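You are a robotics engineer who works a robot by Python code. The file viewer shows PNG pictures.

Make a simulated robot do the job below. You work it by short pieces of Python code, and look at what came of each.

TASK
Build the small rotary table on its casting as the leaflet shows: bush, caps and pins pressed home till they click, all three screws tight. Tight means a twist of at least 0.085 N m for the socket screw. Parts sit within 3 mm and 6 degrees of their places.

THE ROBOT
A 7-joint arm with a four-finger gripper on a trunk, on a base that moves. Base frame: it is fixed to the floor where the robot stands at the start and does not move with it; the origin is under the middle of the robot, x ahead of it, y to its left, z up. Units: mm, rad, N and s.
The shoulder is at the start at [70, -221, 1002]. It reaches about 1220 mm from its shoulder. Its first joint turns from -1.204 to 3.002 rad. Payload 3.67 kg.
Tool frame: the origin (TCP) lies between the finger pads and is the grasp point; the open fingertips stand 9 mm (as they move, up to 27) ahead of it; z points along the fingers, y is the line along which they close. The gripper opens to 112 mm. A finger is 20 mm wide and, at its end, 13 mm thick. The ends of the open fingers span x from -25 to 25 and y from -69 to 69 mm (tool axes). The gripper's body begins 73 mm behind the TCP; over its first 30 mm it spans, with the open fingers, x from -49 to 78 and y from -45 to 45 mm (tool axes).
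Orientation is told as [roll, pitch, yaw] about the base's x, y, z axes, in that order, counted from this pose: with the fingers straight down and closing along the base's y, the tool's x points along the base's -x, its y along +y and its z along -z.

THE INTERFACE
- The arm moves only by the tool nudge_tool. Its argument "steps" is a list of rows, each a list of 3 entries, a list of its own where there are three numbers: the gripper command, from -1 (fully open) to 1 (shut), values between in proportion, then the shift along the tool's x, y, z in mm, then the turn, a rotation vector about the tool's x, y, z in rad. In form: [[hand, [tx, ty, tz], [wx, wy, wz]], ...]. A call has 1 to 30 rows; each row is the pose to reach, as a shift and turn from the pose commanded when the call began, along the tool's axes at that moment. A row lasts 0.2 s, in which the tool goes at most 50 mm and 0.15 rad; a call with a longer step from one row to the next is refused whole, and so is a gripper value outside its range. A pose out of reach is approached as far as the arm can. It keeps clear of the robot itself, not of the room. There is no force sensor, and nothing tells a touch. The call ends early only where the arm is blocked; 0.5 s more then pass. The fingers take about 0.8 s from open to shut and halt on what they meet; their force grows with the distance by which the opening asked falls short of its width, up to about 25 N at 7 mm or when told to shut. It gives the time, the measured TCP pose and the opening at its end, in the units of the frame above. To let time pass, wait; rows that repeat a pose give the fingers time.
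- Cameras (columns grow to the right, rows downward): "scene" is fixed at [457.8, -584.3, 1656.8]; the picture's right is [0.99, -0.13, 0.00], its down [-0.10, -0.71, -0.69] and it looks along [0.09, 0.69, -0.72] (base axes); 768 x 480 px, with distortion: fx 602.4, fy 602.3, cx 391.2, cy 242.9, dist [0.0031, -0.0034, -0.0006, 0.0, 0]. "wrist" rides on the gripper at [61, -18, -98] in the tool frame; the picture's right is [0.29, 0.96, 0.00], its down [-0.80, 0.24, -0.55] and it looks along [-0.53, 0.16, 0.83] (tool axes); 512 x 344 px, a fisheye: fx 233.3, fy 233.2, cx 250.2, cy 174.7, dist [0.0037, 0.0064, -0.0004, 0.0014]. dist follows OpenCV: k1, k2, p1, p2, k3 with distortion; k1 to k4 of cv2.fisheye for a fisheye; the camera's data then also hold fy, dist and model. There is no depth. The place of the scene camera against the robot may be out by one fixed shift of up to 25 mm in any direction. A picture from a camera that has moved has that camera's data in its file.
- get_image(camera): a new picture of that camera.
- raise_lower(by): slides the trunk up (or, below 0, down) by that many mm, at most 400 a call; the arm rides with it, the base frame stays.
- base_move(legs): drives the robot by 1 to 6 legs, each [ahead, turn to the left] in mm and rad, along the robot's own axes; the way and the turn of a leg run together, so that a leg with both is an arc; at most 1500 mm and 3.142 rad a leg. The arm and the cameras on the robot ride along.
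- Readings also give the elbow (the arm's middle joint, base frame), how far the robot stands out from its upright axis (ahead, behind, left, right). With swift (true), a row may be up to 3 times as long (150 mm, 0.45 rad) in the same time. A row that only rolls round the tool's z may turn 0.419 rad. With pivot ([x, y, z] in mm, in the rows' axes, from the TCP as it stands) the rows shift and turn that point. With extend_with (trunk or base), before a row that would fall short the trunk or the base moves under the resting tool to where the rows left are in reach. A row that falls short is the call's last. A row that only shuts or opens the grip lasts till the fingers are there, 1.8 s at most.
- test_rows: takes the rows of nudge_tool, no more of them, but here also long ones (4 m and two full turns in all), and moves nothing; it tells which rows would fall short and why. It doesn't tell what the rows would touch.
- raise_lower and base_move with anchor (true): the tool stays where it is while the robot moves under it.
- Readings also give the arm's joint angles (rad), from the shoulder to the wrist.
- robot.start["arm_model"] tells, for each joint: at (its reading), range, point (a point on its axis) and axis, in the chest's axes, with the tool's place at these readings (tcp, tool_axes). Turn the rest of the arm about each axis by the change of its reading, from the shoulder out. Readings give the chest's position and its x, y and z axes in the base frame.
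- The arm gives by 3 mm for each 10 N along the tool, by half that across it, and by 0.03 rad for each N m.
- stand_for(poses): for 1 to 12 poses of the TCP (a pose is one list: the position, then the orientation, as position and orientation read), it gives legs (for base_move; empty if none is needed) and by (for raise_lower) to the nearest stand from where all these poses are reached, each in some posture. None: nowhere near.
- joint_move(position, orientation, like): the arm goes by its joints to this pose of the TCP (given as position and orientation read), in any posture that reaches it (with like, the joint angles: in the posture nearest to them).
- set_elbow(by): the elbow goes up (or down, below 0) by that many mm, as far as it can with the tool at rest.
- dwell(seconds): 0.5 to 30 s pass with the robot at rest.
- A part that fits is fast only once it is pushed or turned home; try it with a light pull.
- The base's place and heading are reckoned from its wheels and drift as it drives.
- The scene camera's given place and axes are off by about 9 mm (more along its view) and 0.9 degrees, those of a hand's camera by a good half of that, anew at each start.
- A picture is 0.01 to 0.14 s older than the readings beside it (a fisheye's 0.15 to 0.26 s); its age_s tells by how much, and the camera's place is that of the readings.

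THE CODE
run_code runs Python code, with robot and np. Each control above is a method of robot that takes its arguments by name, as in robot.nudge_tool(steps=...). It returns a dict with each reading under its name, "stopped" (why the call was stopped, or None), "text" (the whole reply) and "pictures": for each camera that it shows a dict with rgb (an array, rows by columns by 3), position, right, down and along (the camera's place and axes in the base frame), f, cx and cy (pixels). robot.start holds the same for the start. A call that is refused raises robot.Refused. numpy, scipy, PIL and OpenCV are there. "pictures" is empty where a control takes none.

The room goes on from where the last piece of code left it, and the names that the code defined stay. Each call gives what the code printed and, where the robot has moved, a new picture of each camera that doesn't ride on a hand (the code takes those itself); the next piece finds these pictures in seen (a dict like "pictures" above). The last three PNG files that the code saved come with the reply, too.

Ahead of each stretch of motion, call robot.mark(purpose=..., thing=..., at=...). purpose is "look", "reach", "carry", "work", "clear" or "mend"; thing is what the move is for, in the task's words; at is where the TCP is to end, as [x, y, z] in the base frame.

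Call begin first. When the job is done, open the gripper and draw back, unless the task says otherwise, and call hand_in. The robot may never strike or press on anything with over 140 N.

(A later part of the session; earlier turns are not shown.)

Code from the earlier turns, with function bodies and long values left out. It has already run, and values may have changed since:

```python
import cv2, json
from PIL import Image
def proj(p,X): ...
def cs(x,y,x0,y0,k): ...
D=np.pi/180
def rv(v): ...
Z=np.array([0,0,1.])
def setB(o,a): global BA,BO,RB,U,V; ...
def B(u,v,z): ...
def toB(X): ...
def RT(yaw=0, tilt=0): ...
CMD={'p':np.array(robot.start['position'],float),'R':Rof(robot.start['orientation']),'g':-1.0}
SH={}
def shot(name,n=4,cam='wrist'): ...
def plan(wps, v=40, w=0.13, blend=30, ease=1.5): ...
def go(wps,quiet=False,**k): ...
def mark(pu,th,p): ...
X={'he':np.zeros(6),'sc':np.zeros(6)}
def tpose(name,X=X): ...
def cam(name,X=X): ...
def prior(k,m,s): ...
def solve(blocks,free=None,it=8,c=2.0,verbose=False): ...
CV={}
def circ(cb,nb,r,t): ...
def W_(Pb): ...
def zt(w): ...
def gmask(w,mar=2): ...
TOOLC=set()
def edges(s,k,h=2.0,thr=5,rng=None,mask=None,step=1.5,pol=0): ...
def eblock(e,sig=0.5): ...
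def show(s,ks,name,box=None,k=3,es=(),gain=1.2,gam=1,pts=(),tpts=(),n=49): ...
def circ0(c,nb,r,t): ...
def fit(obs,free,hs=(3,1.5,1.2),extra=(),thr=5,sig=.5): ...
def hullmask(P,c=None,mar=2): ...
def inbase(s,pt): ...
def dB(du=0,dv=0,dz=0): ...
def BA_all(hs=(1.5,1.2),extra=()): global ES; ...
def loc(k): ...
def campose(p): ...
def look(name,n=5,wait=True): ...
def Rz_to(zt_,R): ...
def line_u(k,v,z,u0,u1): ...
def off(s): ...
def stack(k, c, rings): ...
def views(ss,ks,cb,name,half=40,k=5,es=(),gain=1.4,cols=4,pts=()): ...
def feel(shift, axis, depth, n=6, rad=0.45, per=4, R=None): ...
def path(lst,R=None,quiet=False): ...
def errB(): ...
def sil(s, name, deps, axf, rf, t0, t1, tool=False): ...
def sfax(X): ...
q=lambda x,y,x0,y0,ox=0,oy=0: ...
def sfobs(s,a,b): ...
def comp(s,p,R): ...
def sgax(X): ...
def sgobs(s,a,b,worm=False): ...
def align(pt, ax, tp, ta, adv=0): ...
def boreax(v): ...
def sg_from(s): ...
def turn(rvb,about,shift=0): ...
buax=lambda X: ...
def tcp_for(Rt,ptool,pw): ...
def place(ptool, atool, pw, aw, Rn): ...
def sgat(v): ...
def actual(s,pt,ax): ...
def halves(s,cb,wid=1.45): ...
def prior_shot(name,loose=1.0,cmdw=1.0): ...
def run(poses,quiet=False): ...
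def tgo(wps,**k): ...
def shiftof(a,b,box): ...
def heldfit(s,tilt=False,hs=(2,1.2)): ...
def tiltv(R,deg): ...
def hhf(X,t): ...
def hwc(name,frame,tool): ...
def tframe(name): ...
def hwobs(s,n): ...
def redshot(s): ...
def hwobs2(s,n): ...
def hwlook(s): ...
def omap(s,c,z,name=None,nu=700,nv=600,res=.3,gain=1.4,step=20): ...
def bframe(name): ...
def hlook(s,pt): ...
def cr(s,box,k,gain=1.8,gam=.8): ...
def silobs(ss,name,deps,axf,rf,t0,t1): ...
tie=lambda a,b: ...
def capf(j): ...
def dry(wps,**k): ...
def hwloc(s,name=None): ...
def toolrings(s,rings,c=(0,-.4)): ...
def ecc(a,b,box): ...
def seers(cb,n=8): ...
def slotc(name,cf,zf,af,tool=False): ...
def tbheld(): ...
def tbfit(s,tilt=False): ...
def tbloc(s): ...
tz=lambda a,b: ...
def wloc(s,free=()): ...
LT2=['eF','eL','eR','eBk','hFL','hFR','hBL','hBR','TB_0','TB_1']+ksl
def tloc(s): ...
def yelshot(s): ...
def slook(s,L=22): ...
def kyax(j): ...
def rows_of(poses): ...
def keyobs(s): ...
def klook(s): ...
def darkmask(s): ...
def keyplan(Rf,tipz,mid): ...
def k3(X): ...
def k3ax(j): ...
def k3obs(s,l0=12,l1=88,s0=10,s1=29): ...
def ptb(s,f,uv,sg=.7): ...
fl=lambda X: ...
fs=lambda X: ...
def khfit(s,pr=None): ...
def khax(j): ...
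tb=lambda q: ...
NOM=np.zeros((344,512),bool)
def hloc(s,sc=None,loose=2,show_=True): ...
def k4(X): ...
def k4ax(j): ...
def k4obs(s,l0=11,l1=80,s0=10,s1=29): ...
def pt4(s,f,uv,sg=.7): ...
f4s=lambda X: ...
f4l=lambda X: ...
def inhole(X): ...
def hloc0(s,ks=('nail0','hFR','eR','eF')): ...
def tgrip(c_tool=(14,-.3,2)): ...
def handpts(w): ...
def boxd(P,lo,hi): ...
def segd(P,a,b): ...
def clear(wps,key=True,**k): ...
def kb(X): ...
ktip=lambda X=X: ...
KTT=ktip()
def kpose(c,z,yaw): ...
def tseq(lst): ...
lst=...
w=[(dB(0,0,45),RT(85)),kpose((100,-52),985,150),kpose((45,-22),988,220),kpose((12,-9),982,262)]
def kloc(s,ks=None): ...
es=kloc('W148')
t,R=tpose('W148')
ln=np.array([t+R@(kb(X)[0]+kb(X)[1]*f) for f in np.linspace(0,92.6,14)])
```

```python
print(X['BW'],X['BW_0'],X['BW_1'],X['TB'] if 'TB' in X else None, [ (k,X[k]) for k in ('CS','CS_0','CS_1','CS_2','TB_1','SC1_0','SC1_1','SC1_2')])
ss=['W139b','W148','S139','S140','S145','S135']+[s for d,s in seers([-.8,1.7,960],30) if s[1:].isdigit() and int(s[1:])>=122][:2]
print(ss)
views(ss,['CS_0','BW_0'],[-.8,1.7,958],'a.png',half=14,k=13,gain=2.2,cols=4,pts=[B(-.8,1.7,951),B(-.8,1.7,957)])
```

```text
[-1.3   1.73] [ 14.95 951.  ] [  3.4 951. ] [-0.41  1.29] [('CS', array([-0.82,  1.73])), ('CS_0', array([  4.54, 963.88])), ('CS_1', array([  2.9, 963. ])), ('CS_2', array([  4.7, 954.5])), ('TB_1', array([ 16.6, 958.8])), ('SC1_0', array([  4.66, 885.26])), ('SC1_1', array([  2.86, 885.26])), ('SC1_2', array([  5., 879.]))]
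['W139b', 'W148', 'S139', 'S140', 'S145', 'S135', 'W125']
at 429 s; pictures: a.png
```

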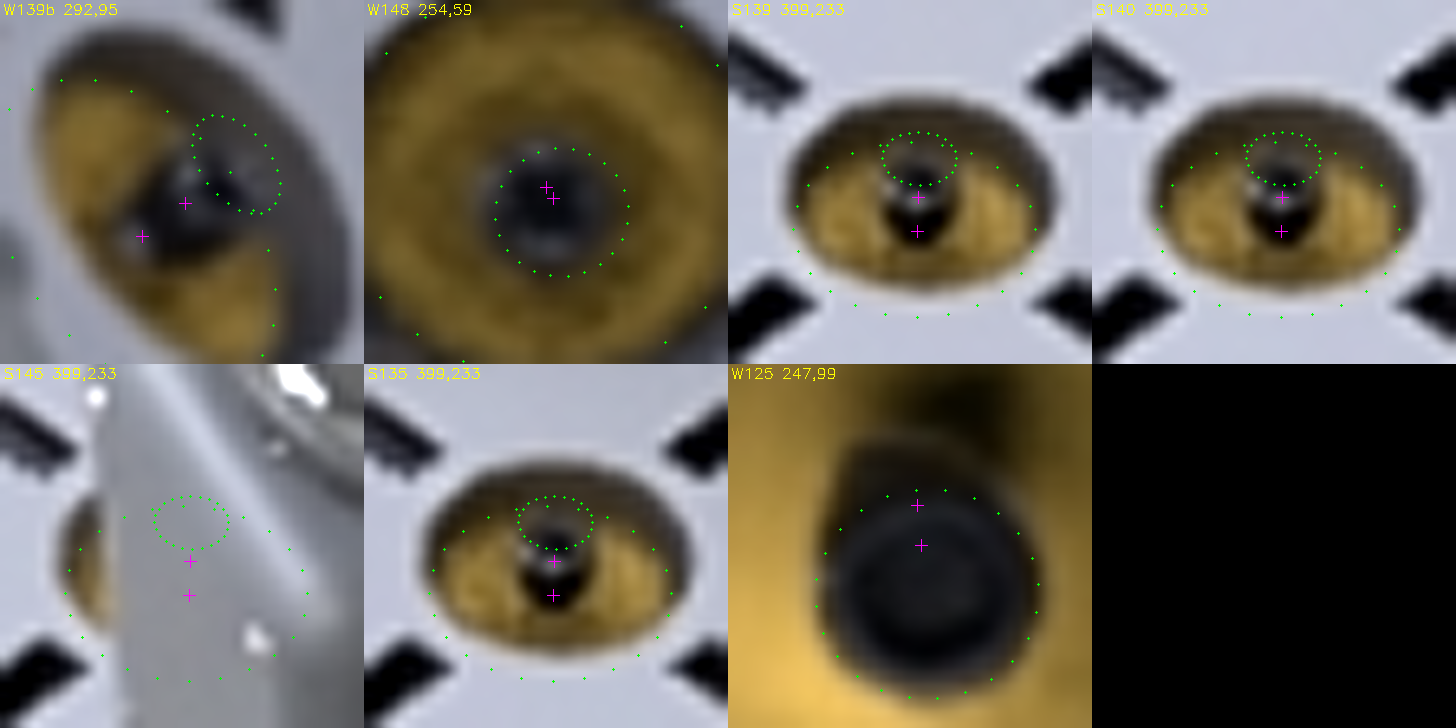

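```python
X['CS_0']=np.array([4.65,960.5]);X['CS_1']=np.array([2.7,960.5]);X['CS']=np.array([-.9,1.2])
es=fit([('W148','CS_0'),('W148','CS_1')],['CS'],hs=(1.5,1.0),thr=2.5)
def ktfit(s,sc=None,free=('KB',),pr=None):
    SH[s]['tmask']=gmask(SH[s]['open'],0)
    ob=[(s,k) for k in sil(s,'kbL',['KB'],kb,lambda X:2.55,60,90,True)]
    if sc: ob+=[(sc,k) for k in sil(sc,'kbS',['KB','T'+s],lambda X:(lambda t,R:(t+R@kb(X)[0],R@kb(X)[1]))(*tpose(s,X)),lambda X:2.55,45,80)]
    es=fit(ob,list(free),hs=(1.5,1.0),thr=3,extra=[prior('KB',X['KB'] if pr is None else pr,[.3,.15,.1,2,2,.01])]);print('tip in tool',ktip(),'in bench',inbase(s,ktip()))
    return ob,es
KB0=X['KB'].copy();ob,es2=ktfit('W148','S148',pr=KB0)
a=show('W148',['CS_0','CS_1']+[k for s,k in ob if s=='W148'],None,box=(240,55,290,110),k=16,es=es+es2,gain=2.0,gam=.8,n=14,tpts=[ktip()]);
b=show('S148',[k for s,k in ob if s=='S148'],None,box=(395,205,435,260),k=16,es=es2,gain=2.0,gam=.8,n=8,pts=[W_(inbase('W148',ktip()))]);Image.fromarray(np.hstack([a,b])).save('a.png')
```

```text
fit res 0.195 {'CS': ([-0.98, 0.85], [0.21, 0.24])}
fit res 0.138 {'KB': ([14.36, -0.29, 3.2, -0.19, 0.33, 0.0], [0.29, 0.15, 0.1, 0.53, 0.29, 0.01])}
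tip in tool [14.18  0.02 95.8 ] in bench [ 12.25  -7.93 982.55]
at 429 s; pictures: a.png
```

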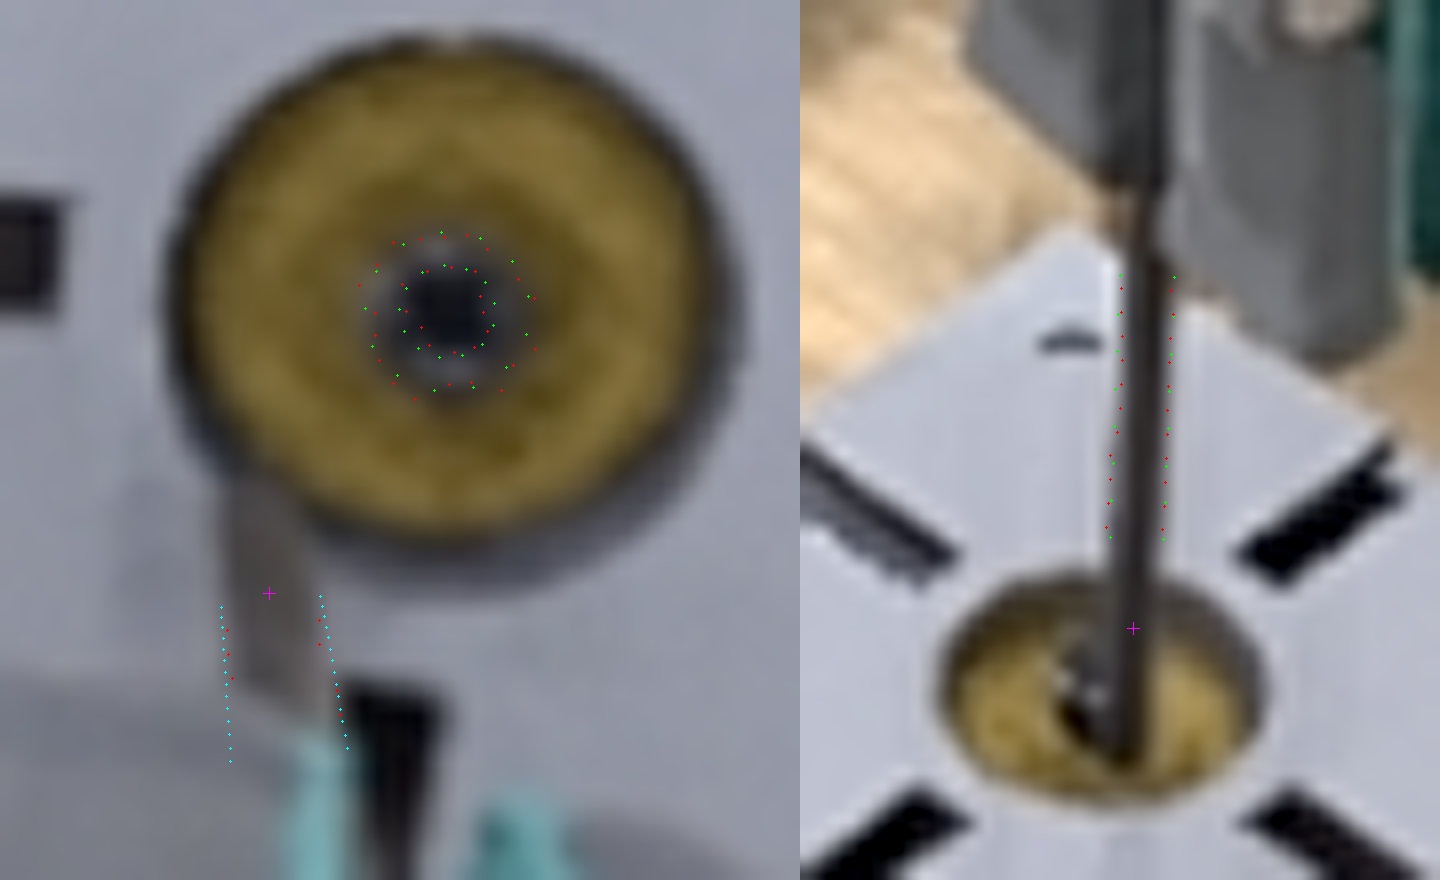

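```python
def tipz(s,sc,uv):
    t,R=tpose(s);c,l=kb(X);a=np.linspace(80,125,451);P=t+(c+a[:,None]*l)@R.T;d=np.linalg.norm(proj(cam(sc),P)-uv,axis=1);i=d.argmin();return a[i],d[i],toB(P[i])
print(tipz('W148','S148',np.array(cs(1124-800,748,395,205,16))))
a=cr('S148',(385,190,445,260),14,2.6,.7);b=cr('S147',(425,305,485,375),14,2.6,.7)
Image.fromarray(np.hstack([a,b])).save('a.png')
a=cr('W148',(225,70,305,170),9,3.0,.6);b=cr('W147',(225,70,305,170),9,3.0,.6)
Image.fromarray(np.hstack([a,b])).save('b.png')
```

```text
(np.float64(109.7), np.float64(0.2604543106749068), array([ 12.13,  -7.83, 965.45]))
at 429 s; pictures: a.png, b.png
```

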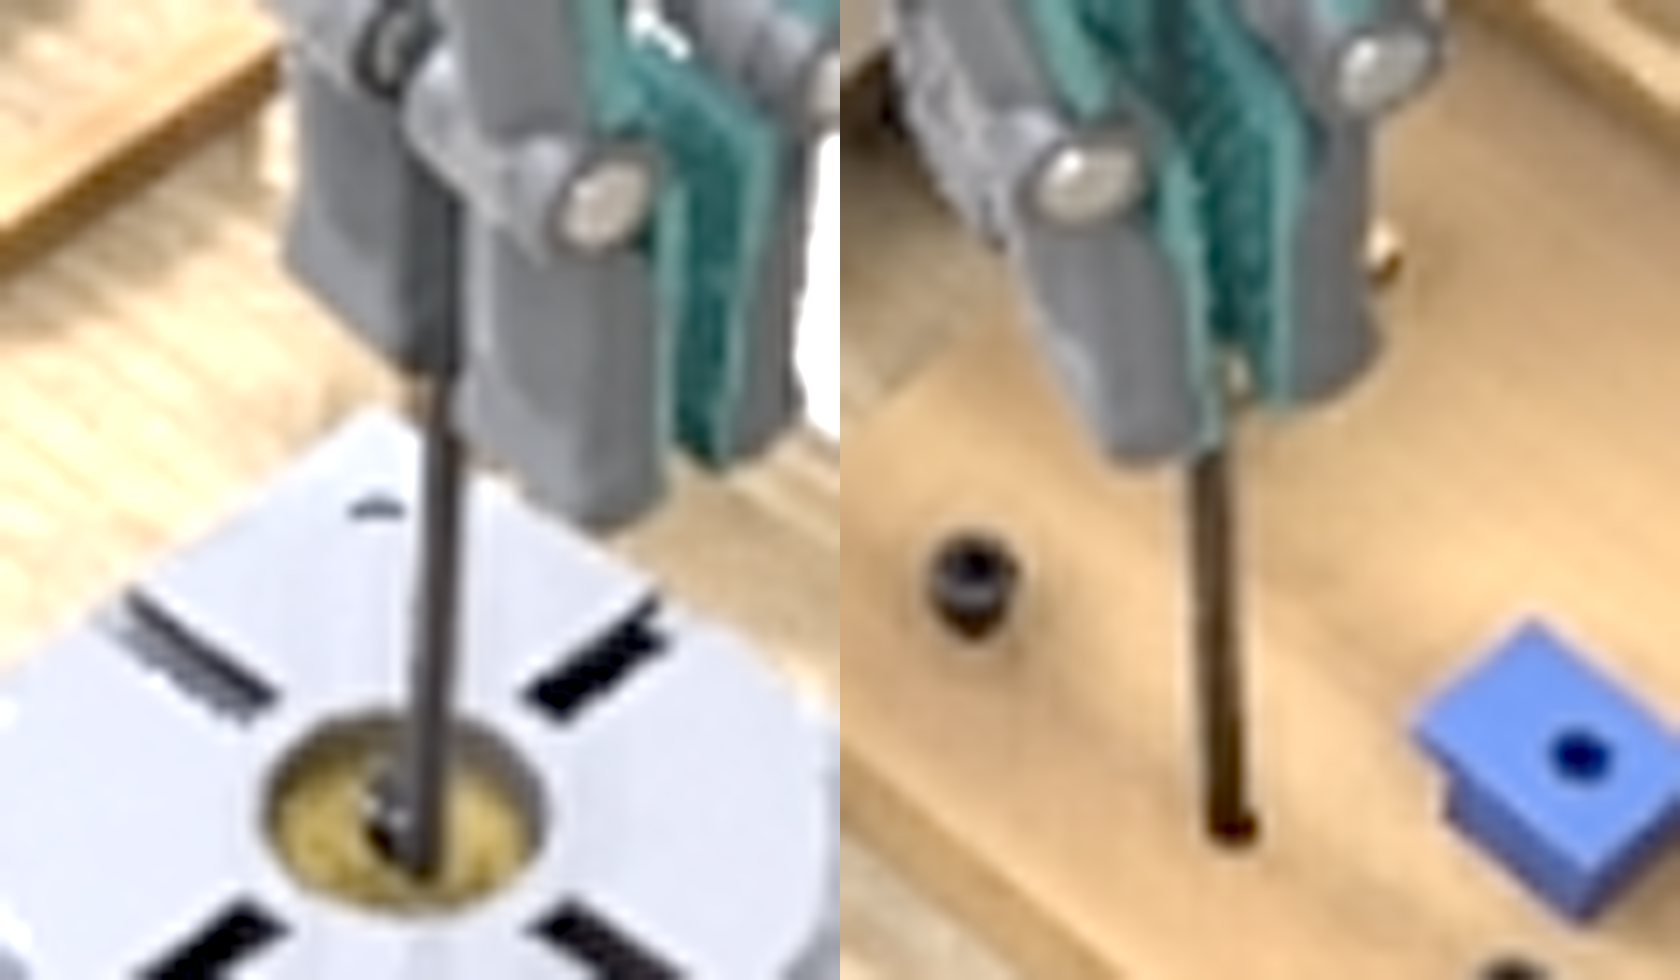

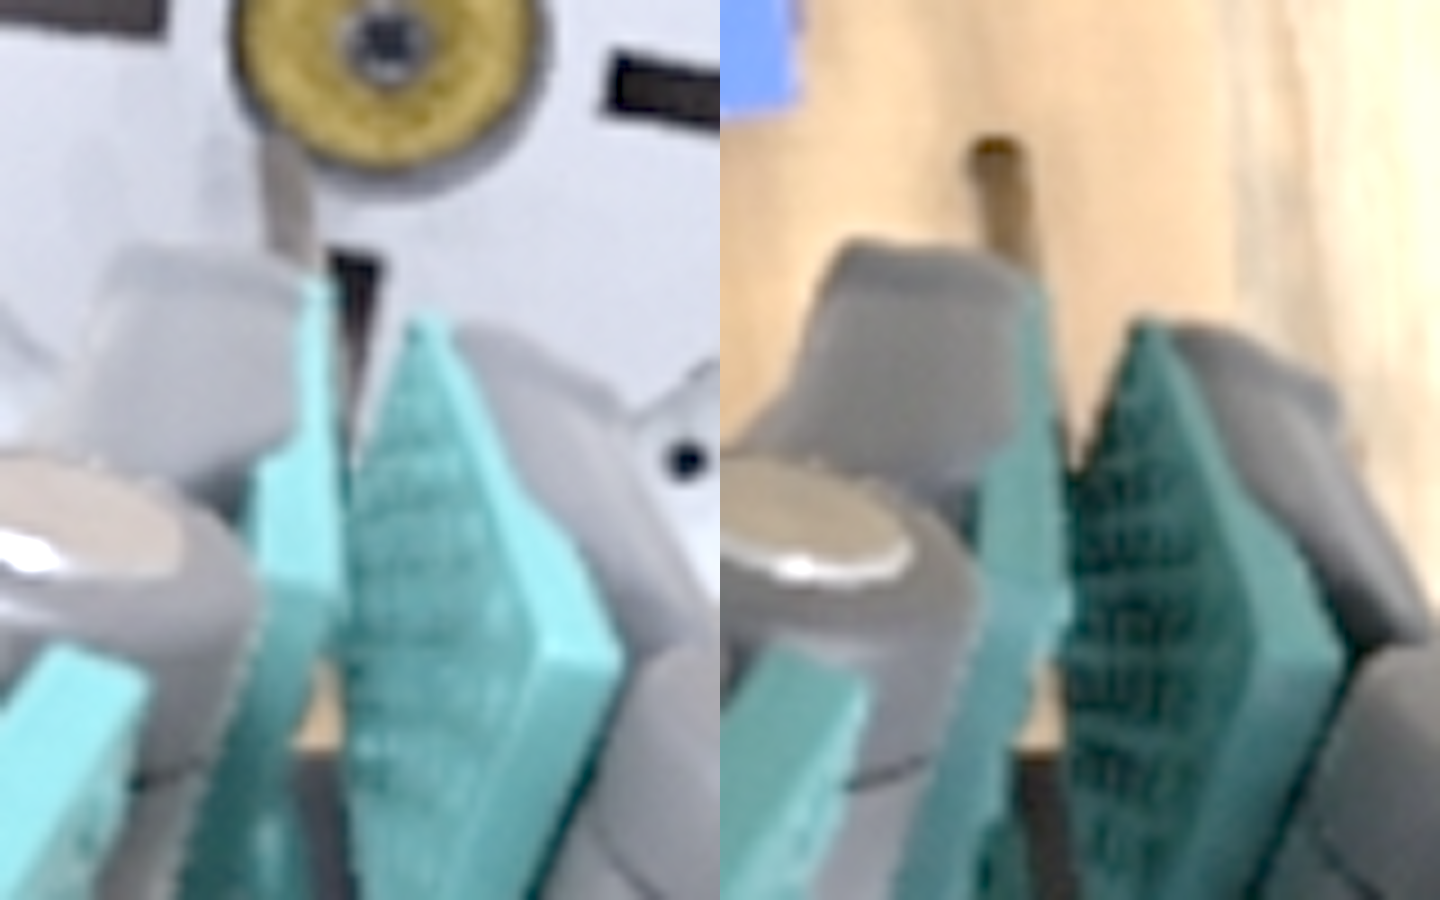

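```python
X['KB'][2]=20.3
def ktfit(s,sc=None,free=('KB',),pr=None,w=(55,86),w2=(25,66)):
    SH[s]['tmask']=gmask(SH[s]['open'],0)
    ob=[(s,k) for k in sil(s,'kbL',['KB'],kb,lambda X:2.55,*w,True)]
    if sc: ob+=[(sc,k) for k in sil(sc,'kbS',['KB','T'+s],lambda X:(lambda t,R:(t+R@kb(X)[0],R@kb(X)[1]))(*tpose(s,X)),lambda X:2.55,*w2)]
    es=fit(ob,list(free),hs=(1.5,1.0),thr=3,extra=[prior('KB',X['KB'] if pr is None else pr,[.5,.15,.1,2,2,.01])]);print('tip in tool',ktip(),'in bench',inbase(s,ktip()))
    return ob,es
KB0=X['KB'].copy();ob,es2=ktfit('W148','S148',pr=KB0,w=(55,80),w2=(22,66))
# scene bias here
X['TBs']=X['TB'].copy();X['TBs_1']=X['TB_1'].copy();CV['TBs']=(['TBs'],lambda X,t:circ([*X['TBs'],958.8],Z,16.6,t),True);fit([('S139','TBs')],['TBs'],hs=(1.5,1));print(X['TB'])
tp=inbase('W148',ktip());d=np.r_[X['CS'],963.0]-tp;print(d)
go([(dB(*d),None,None,4)],ease=2)
look('W149');shot('S149',10,'scene');es=kloc('W149');KB0=X['KB'].copy();ob,es2=ktfit('W149','S149',pr=KB0,w=(50,70),w2=(22,66))
a=show('W149',['CS_0','CS_1']+[k for s,k in ob if s=='W149'],None,box=(230,60,280,115),k=16,es=es2,gain=2.2,gam=.8,n=14,tpts=[ktip()]);
b=show('S149',['CS_0']+[k for s,k in ob if s=='S149'],None,box=(395,205,435,260),k=16,es=es2,gain=2.2,gam=.8,n=10,pts=[W_(inbase('W149',ktip()))]);Image.fromarray(np.hstack([a,b])).save('a.png')
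```

```text
fit res 0.172 {'KB': ([14.4, -0.29, 20.3, -0.22, 0.36, 0.0], [0.4, 0.15, 0.1, 0.82, 0.34, 0.01])}
tip in tool [ 14.2    0.05 112.9 ] in bench [ 12.08  -7.85 965.45]
fit res 0.07 {'TBs': ([0.14, 1.16], [0.23, 0.23])}
[-0.41  1.29]
[-13.06   8.7   -2.45]
t 430.8 cmd [  13.24   -2.01 1075.35] err [-1.83  1.54 -0.05] mrad [-3.  6. -3.] open 5.1 q [ 2.35 -0.04 -0.75  1.67 -2.48  0.97 -2.33]
W149 d [1.18 0.56 0.35] mrad [ 5.75 10.64 -4.16] sd [0.23 0.23 0.17] res 0.18 tip [ -0.82   1.28 962.97]
fit res 0.13 {'KB': ([14.34, -0.27, 20.3, -0.1, 0.78, 0.0], [0.41, 0.15, 0.1, 0.88, 0.41, 0.01])}
tip in tool [ 14.24   0.45 112.9 ] in bench [ -0.8    1.69 962.97]
at 431 s; pictures: scene, a.png
```

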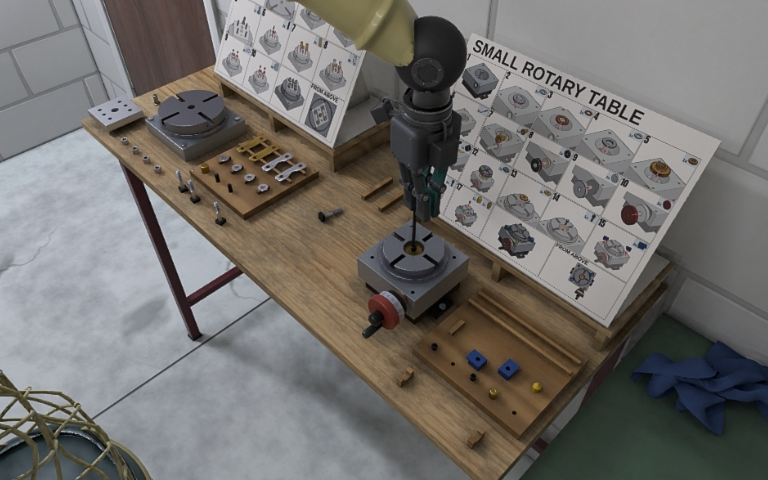

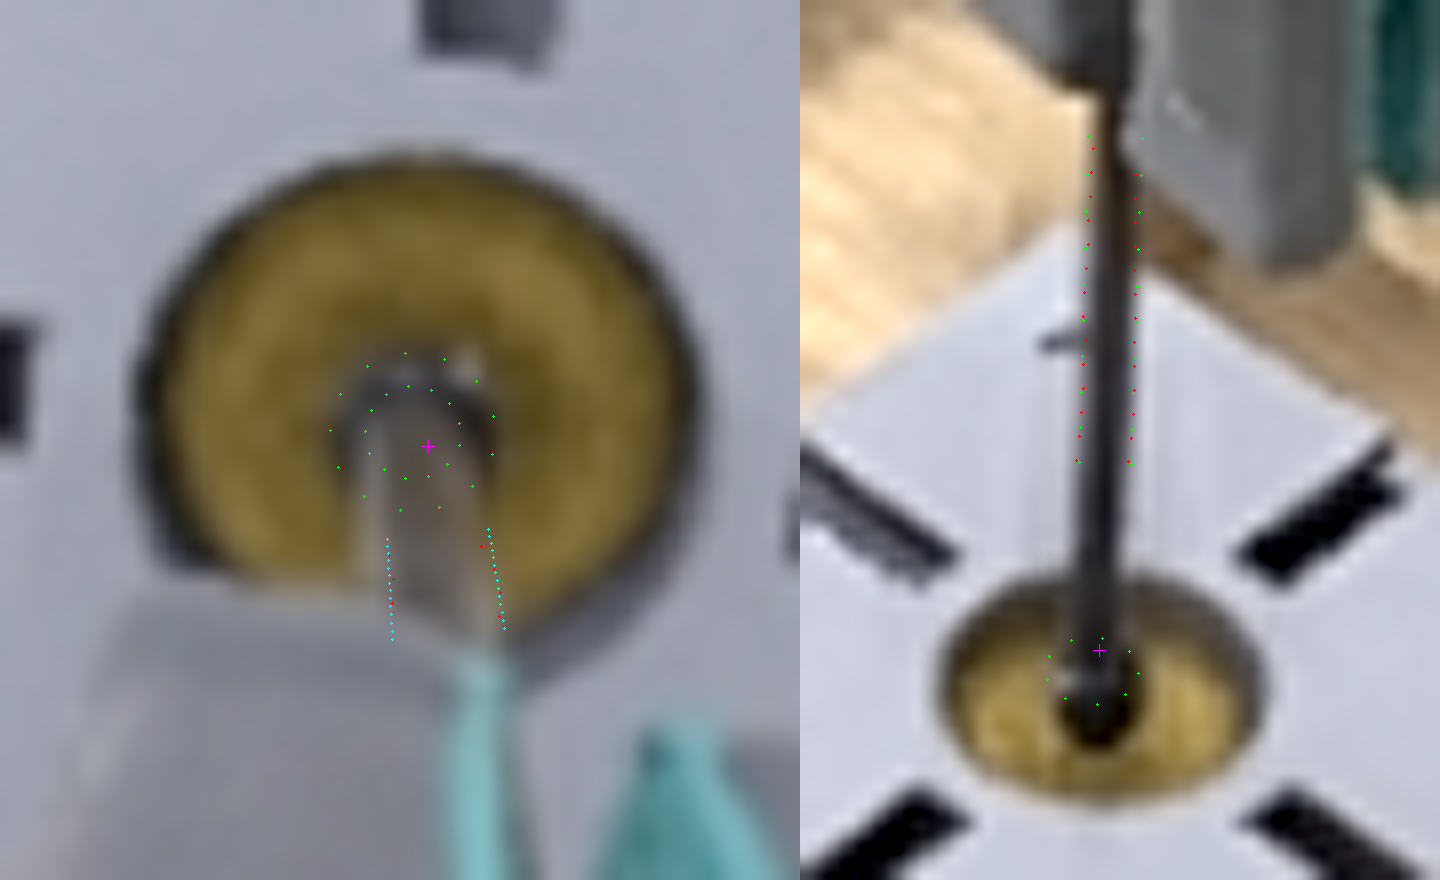

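```python
X['KB']=np.array([14.4,-.35,20.3,-.1,0,0])
mark('work','centre screw',dB(0,0,-6))
go([(dB(0,0,-5.5),None,None,1.5)])
look('W150');shot('S150',10,'scene');es=kloc('W150')
def kshow(s,sc,c=None,name='a.png'):
    c=inbase(s,ktip()) if c is None else c
    uv=proj(cam(s),W_(c))[0].round().astype(int);u2=proj(cam(sc),W_(c))[0].round().astype(int)
    a=show(s,[],None,box=(uv[0]-25,uv[1]-25,uv[0]+25,uv[1]+35),k=14,gain=2.2,gam=.8,tpts=[ktip()]);
    b=show(sc,[],None,box=(u2[0]-25,u2[1]-48,u2[0]+25,u2[1]+12),k=14,gain=2.2,gam=.8,pts=[W_(c)]);o=np.hstack([a,b])
    if name: Image.fromarray(o).save(name)
    return o
kshow('W150','S150');
```

```text
t 432.9 cmd [  13.24   -2.01 1069.85] err [-1.77  2.76  5.65] mrad [-2.  3. -3.] open 5.1 q [ 2.34 -0.04 -0.75  1.67 -2.48  0.96 -2.33]
W150 d [1.21 0.39 4.91] mrad [ 6.32 12.75 -3.81] sd [0.23 0.22 0.16] res 0.2 tip [ -1.19   0.79 962.06]
at 433 s; pictures: scene, a.png
```

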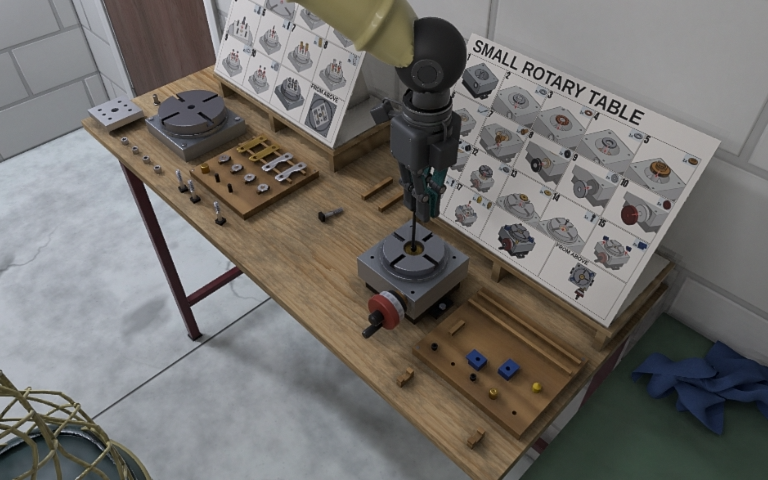

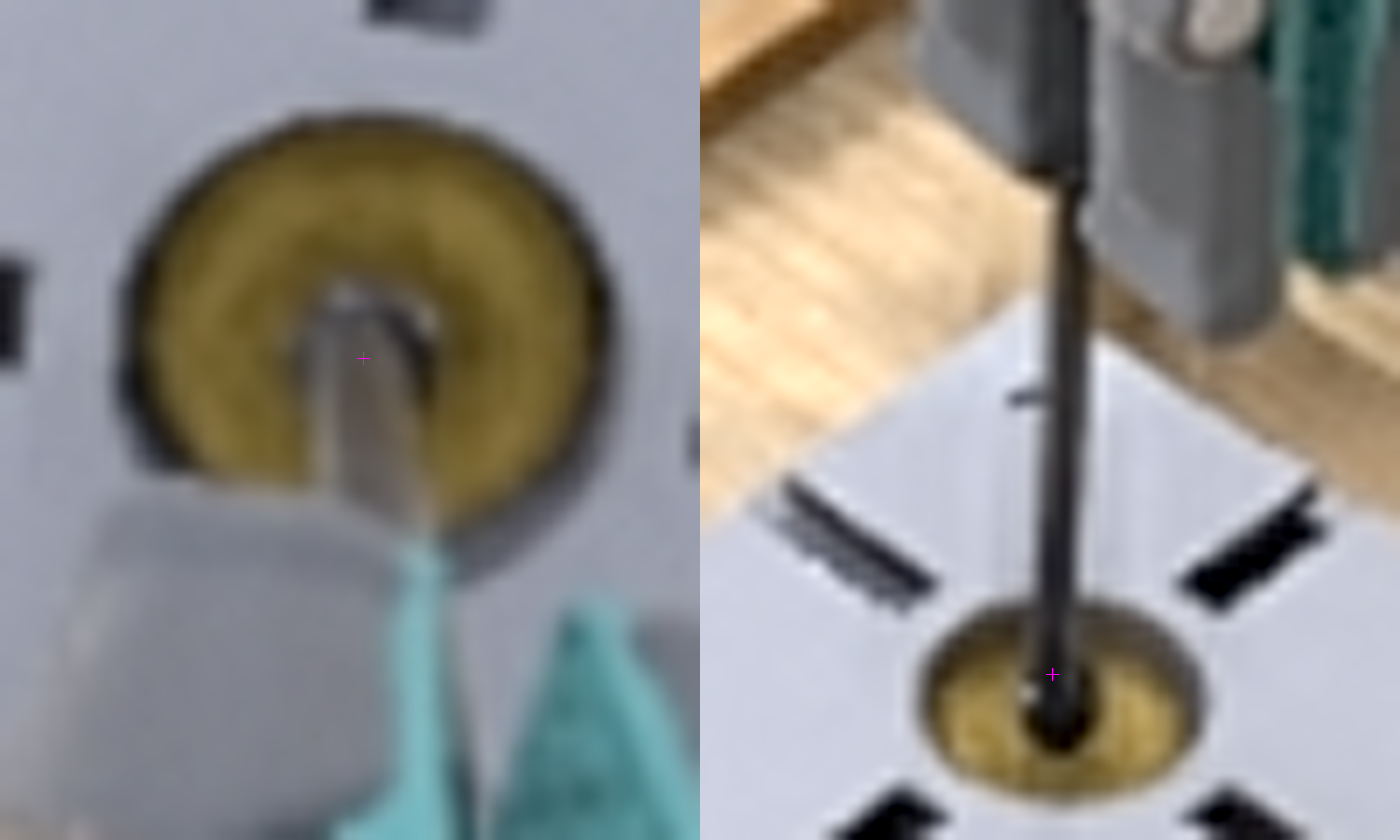

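```python
X['KB'][2]=21.8
def twist(deg,dz=0,w=.14,ease=1.5,dz0=0,shift=(0,0)):
    # turn about the upright through the key's tip (clockwise for deg>0), sinking by dz; dz0 and shift are made in the first rows
    p0,R0_=CMD['p'].copy(),CMD['R'].copy();c=p0+R0_@ktip();Tt=abs(deg)*D/w;e=min(ease,Tt);N=max(1,int(np.ceil(Tt+e)));out=[]
    for k in range(1,N+1):
        t=k/N*(Tt+e);f=(t*t/(2*e) if t<e else (Tt-(Tt+e-t)**2/(2*e) if t>Tt else t-e/2))/Tt
        Rc=rv(-Z*deg*D*f);g=min(1,k/2)
        out.append((c+Rc@(p0-c)-Z*(dz*f+dz0*g)+RB@np.array([shift[0],shift[1],0])*g,Rc@R0_,CMD['g']))
    return out
run(twist(70,dz=0.3,dz0=-2,w=.11))
look('W151');shot('S151',10,'scene');es=kloc('W151');kshow('W151','S151');
```

```text
t 436.3 cmd [   2.34  -14.29 1071.55] err [-1.57  0.69  2.75] mrad [ 5.  2. -1.] open 5.1 q [ 2.21 -0.19 -0.95  1.72 -2.2   1.1  -1.3 ]
W151 d [ 0.84 -0.7   3.15] mrad [ 8.92 10.61 -2.19] sd [0.2  0.22 0.14] res 0.15 tip [ -1.32  -0.03 960.47]
at 437 s; pictures: scene, a.png
```

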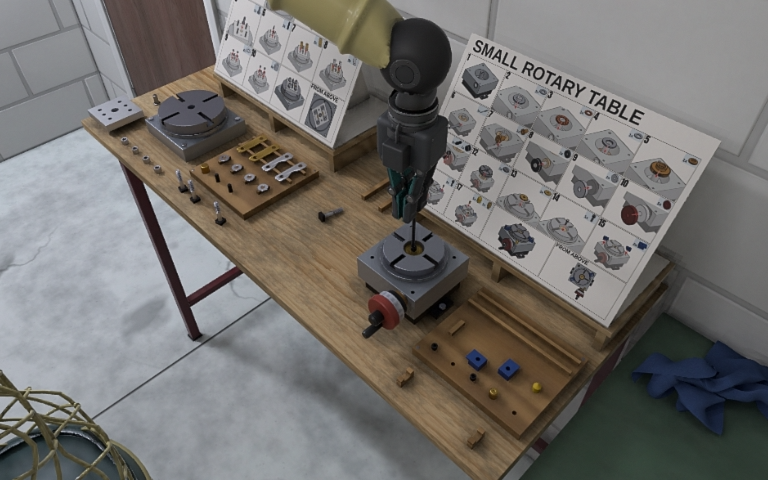

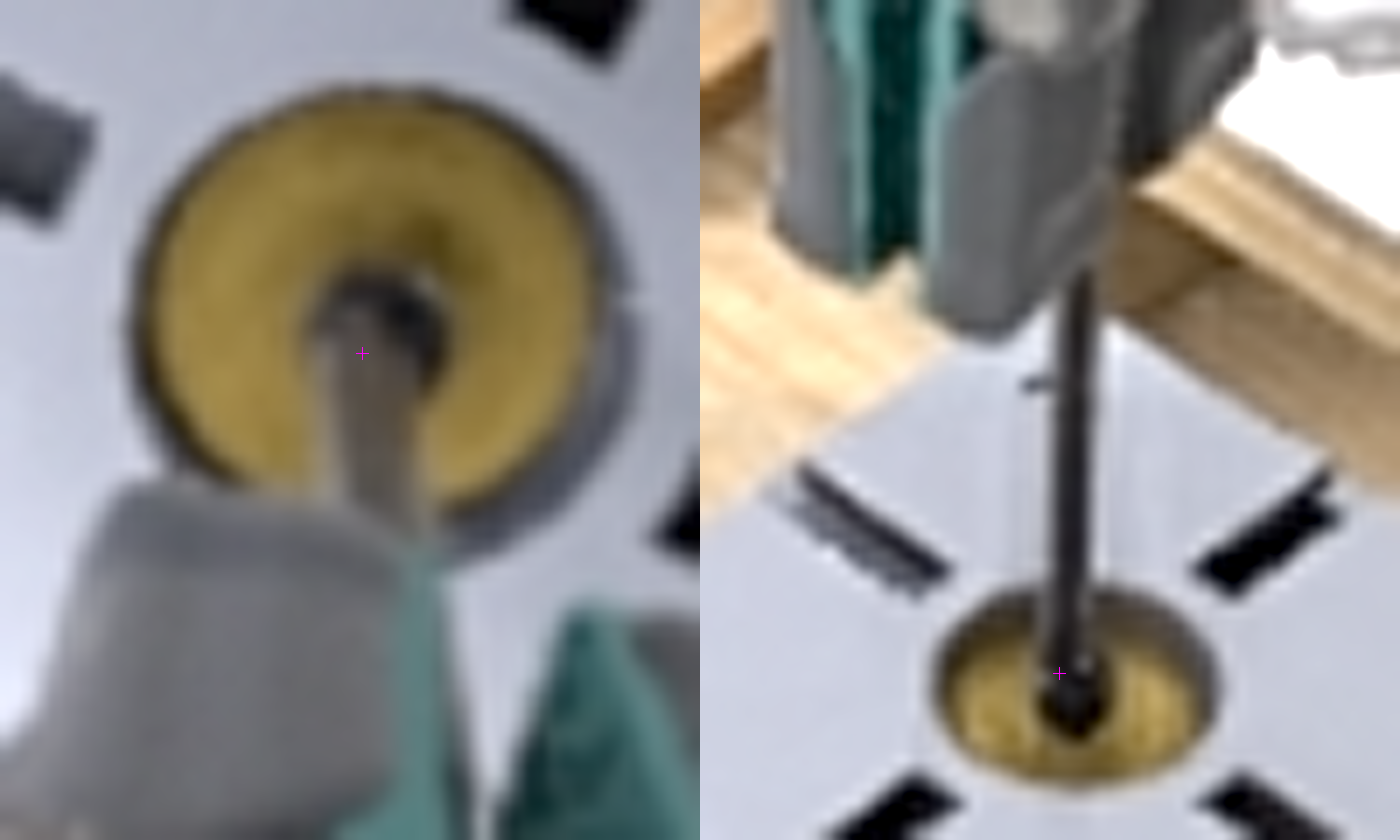

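```python
from scipy.ndimage import map_coordinates
def headfit(s,z=960.5,c0=None,gap=50,r=4.75,name='CSx'):
    X[name]=np.array(X['CS'] if c0 is None else c0,float);X[name+'r']=np.array([r]);CV[name]=([name,name+'r'],lambda X,t:circ([*X[name],z],Z,X[name+'r'][0],t),True)
    d=toB(cam(s)['position'])[:2]-X[name];a=np.arctan2(d[1],d[0])
    for h in (2,1.2,1):
        e=edges(s,name,h,2.5,rng=(a-np.pi+gap*D,a+np.pi-gap*D),mask=NOM,step=.7);sd=solve([eblock(e),prior(name+'r',[r],[.1])],free=[name,name+'r'])
    print(s,'head',X[name],X[name+'r'],sd[name],'tip',inbase(s,ktip()));return e
ims=[]
for s in ('W148','W149','W150','W151'):
    e=headfit(s,gap=10 if s=='W148' else 65);uv=proj(cam(s),B(*X['CS'],960.5))[0].round().astype(int)
    c,l=kb(X);ks=sil(s,'kbL',['KB'],kb,lambda X:2.7,60,92.6,True);X['KT0']=np.zeros(1);CV['kend']=(['KB'],lambda X,t:circ0(ktip(X),kb(X)[1],2.7,t),True);TOOLC.add('kend')
    ims.append(show(s,['CSx','kend']+ks,None,box=(uv[0]-11,uv[1]-11,uv[0]+11,uv[1]+19),k=18,es=[e],gain=2.4,gam=.9,n=13))
Image.fromarray(np.hstack(ims)).save('a.png')
```

```text
W148 head [-0.77  1.21] [4.7] [0.21 0.22] tip [ 11.9   -8.22 963.95]
W149 head [0.04 0.93] [4.78] [0.26 0.2 ] tip [ -1.     0.91 961.47]
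W150 head [-0.53  0.52] [4.75] [0.27 0.22] tip [ -1.21   0.8  960.56]
W151 head [-1.03  0.71] [4.78] [0.17 0.21] tip [ -1.32  -0.03 960.47]
at 437 s; pictures: a.png
```

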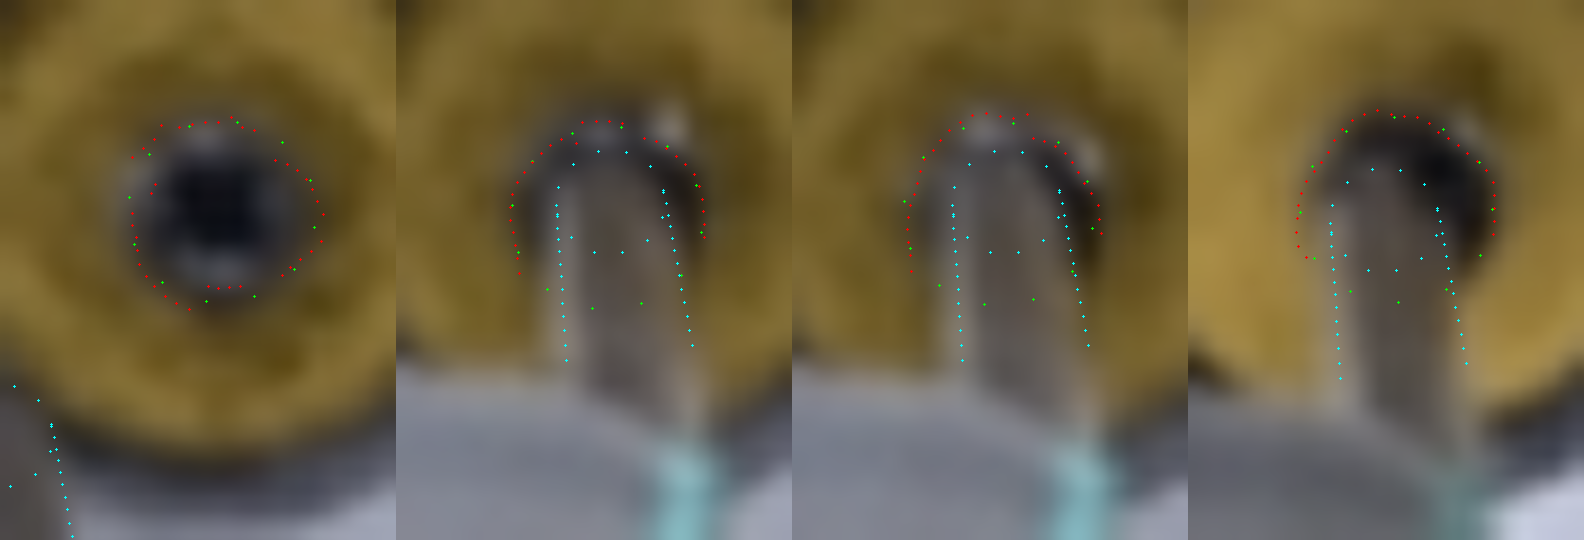

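```python
ims=[]
for s,c in (('W114',[*X['SC1'],885.3]),('W116',[*X['SC1'],885.3]),('W116',[*X['SC3'],885.3]),('W109',[*X['SC1'],885.3]),('W125',[*X['CS'],961]),('W91',[*X['SC3'],885.3]),('W142',[*X['SC1'],885.3]),('W146',[*X['SC3'],885.3])):
    uv=proj(cam(s),W_(c))[0].round().astype(int);a=SH[s]['rgb'][uv[1]-12:uv[1]+12,uv[0]-12:uv[0]+12].astype(np.float32)
    a=cv2.resize(a,None,fx=16,fy=16,interpolation=cv2.INTER_LANCZOS4);lo,hi=np.percentile(a[100:280,100:280],[1,99]);a=(255*np.clip((a-lo)/(hi-lo)*.9+.05,0,1)).astype(np.uint8);cv2.putText(a,s,(3,14),0,.5,(255,255,0),1);ims.append(a)
    print(s,np.linalg.norm(cam(s)['position']-W_(c)))
Image.fromarray(np.vstack([np.hstack(ims[:4]),np.hstack(ims[4:])])).save('a.png')
print([ (s,toB(SH[s]['cmd'][0]).round().tolist(),SH[s]['open']) for s in SH if s[0]=='W' and s[1:].isdigit() and 112<int(s[1:])<128])
Image.fromarray(np.hstack([cr('W137',(215,22,255,52),16,2.5,.8),cr('W136',(220,175,260,205),16,3,.7)])).save('b.png')
```

```text
W114 130.50465566373174
W116 127.05677751619997
W116 130.48528101836823
W109 137.39300673277384
W125 127.62851921867747
W91 148.2196520928455
W142 144.21546838260036
W146 170.91137122806617
[('W113', [153.0, -90.0, 925.0], 18.1), ('W114', [153.0, -90.0, 909.0], 0.1), ('W115', [153.0, -90.0, 949.0], 0.1), ('W116', [153.0, -90.0, 906.0], 17.9), ('W117', [152.0, -90.0, 905.0], 9.9), ('W118', [152.0, -90.0, 945.0], 9.9), ('W119', [-2.0, -16.0, 995.0], 9.9), ('W120', [-2.0, -16.0, 995.0], 9.9), ('W121', [-4.0, -15.0, 994.0], 9.9), ('W122', [-3.0, -15.0, 993.0], 9.9), ('W123', [-3.0, -16.0, 987.0], 9.9), ('W124', [-3.0, -16.0, 985.0], 9.9), ('W125', [-3.0, -16.0, 986.0], 30.0), ('W126', [-310.0, 6.0, 908.0], 11.8), ('W127', [-309.0, 6.0, 884.0], 11.8)]
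at 437 s; pictures: a.png, b.png
```

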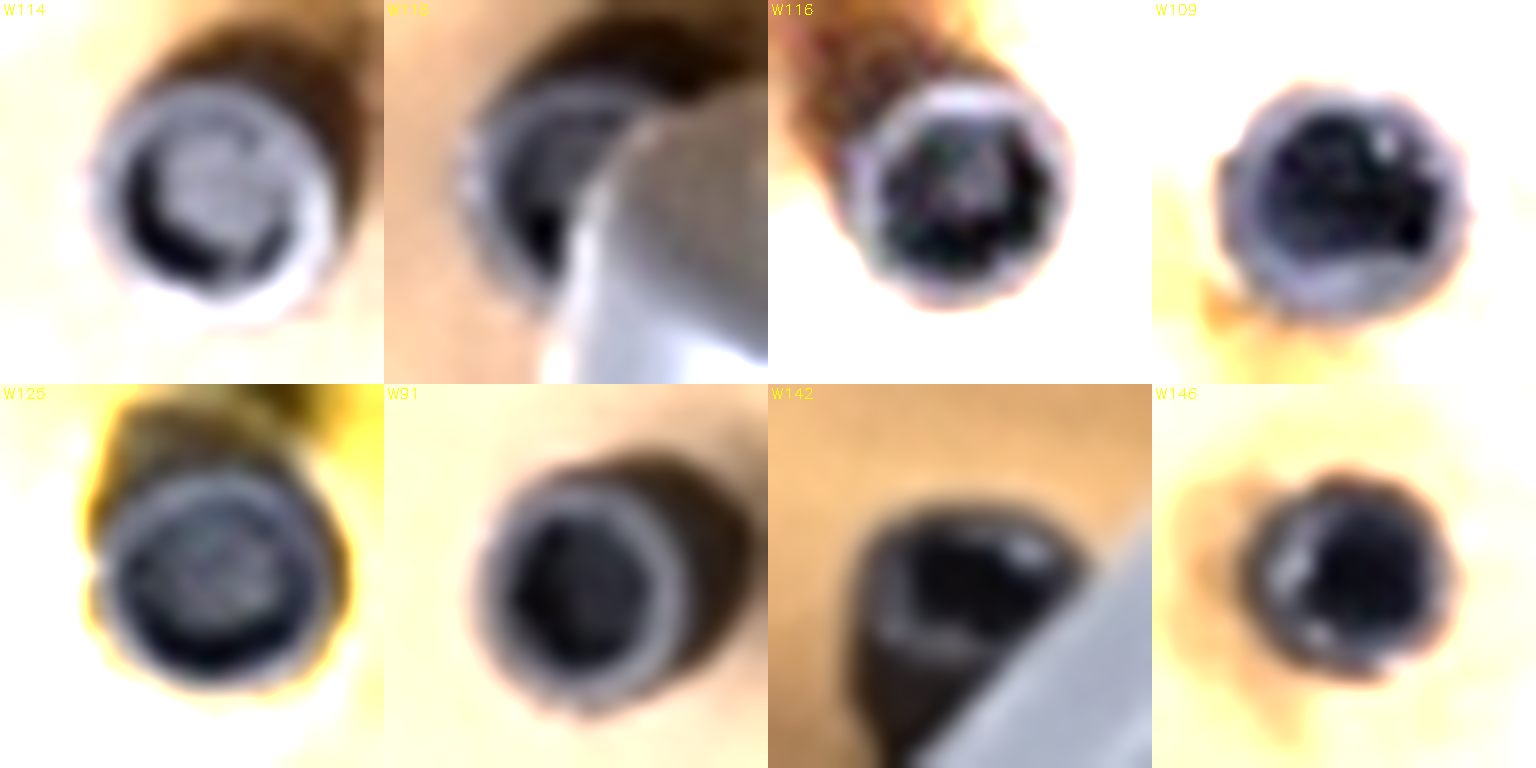

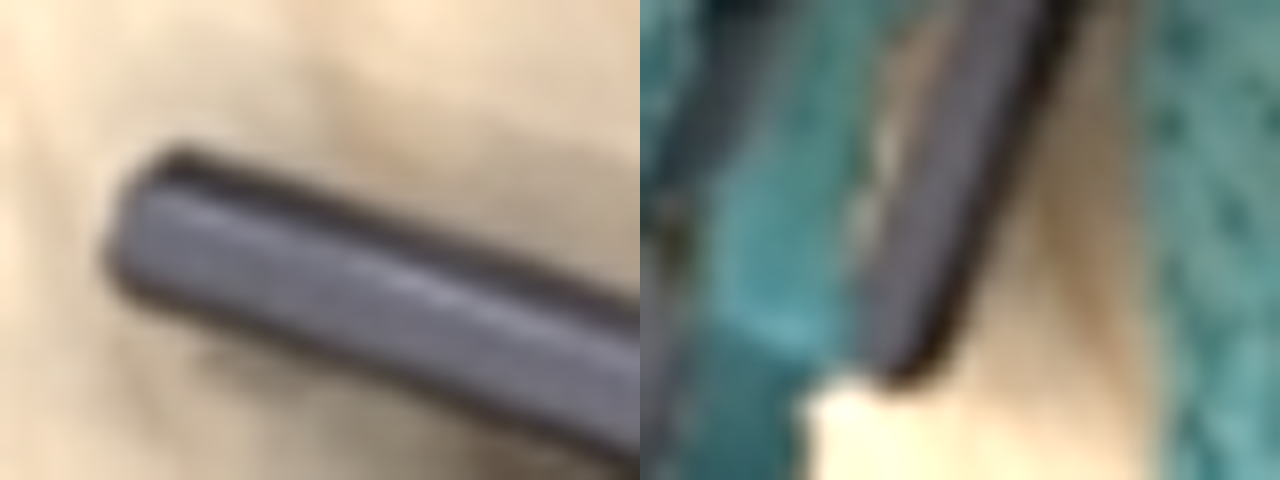

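```python
X['KB']=np.array([14.4,-.35,21.8,-.1,-.25,0]);X['CS']=np.array([-.8,1.05]);print(inbase('W151',ktip()))
tp=inbase('W151',ktip());d=X['CS']-tp[:2]
path([(0,0,2.2),(d[0]*.5,d[1]*.5,3.3),(d[0],d[1],3.3)])
look('W152');shot('S152',10,'scene');es=kloc('W152')
def kview(ss,z=960.5,c=None,name='a.png'):
    ims=[]
    for s in ss:
        cc=X['CS'] if c is None else c;uv=proj(cam(s),B(*cc,z))[0].round().astype(int);X['CSx']=np.array(cc,float);CV['CSx']=(['CSx'],lambda X,t:circ([*X['CSx'],z],Z,4.7,t),True)
        ks=sil(s,'kbL',['KB'],kb,lambda X:2.7,60,92.6,True)
        ims.append(np.vstack([show(s,kk,None,box=(uv[0]-12,uv[1]-11,uv[0]+12,uv[1]+17),k=16,gain=2.4,gam=.9,n=13) for kk in (['CSx','kend']+ks,[])]))
    Image.fromarray(np.hstack(ims)).save(name)
kview(['W150','W151','W152'])
```

```text
[ -1.54  -0.08 960.47]
t 437.9 cmd [   3.09  -13.16 1074.85] err [-1.45  1.8  -0.05] mrad [-2.  6. -2.] open 5.1 q [ 2.21 -0.19 -0.96  1.71 -2.2   1.11 -1.29]
W152 d [ 1.   -0.39  0.42] mrad [ 3.49 11.49 -1.8 ] sd [0.2  0.22 0.14] res 0.17 tip [ -0.75   0.73 960.96]
at 438 s; pictures: scene, a.png
```

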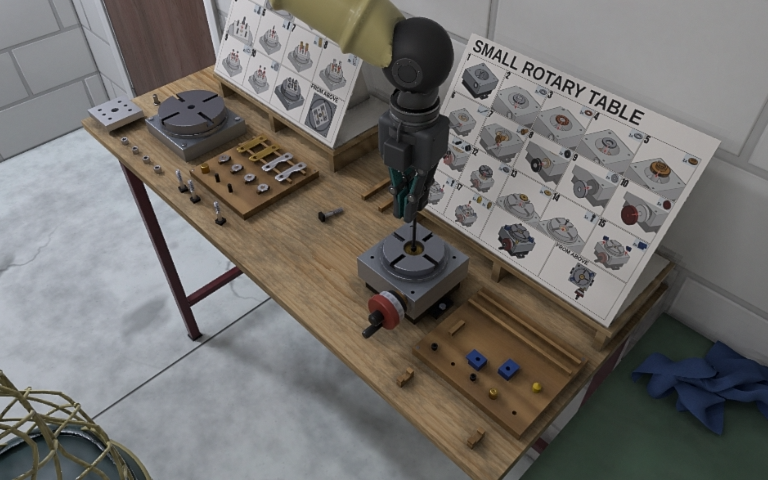

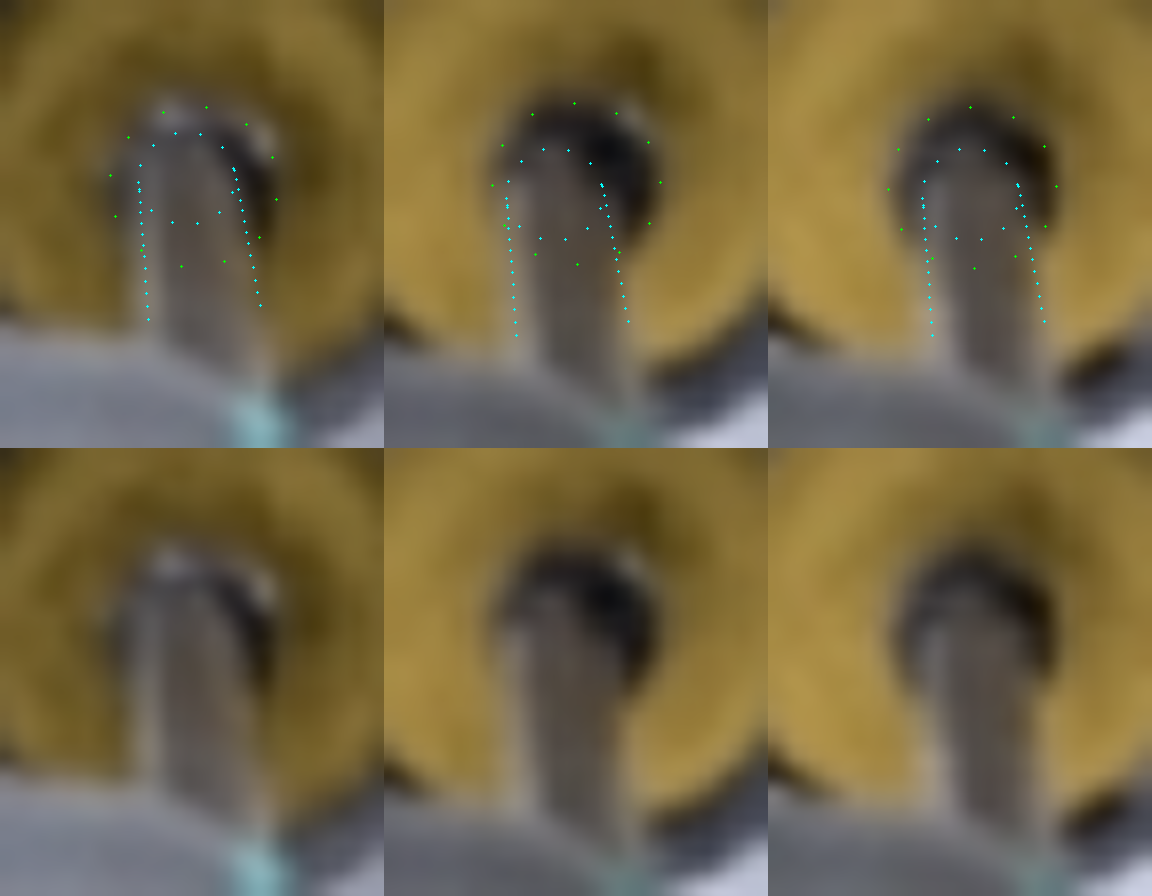

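```python
path([(0,.3,-.6),(0,.3,-1.5),(0,.3,-2.6)])
look('W153');es=kloc('W153');ss=['W153']
if inbase('W153',ktip())[2]>959.6:
    run(twist(40,dz=0.2,w=.07));look('W154');es=kloc('W154');ss.append('W154')
kview(ss)
```

```text
t 439.2 cmd [   3.09  -12.86 1072.25] err [-0.43  0.7   1.55] mrad [-1.  6. -2.] open 5.1 q [ 2.21 -0.19 -0.96  1.71 -2.2   1.11 -1.29]
W153 d [ 1.18 -1.12  1.57] mrad [ 4.13 10.48 -2.7 ] sd [0.2  0.21 0.14] res 0.15 tip [ -0.44   0.38 959.52]
at 440 s; pictures: scene, a.png
```

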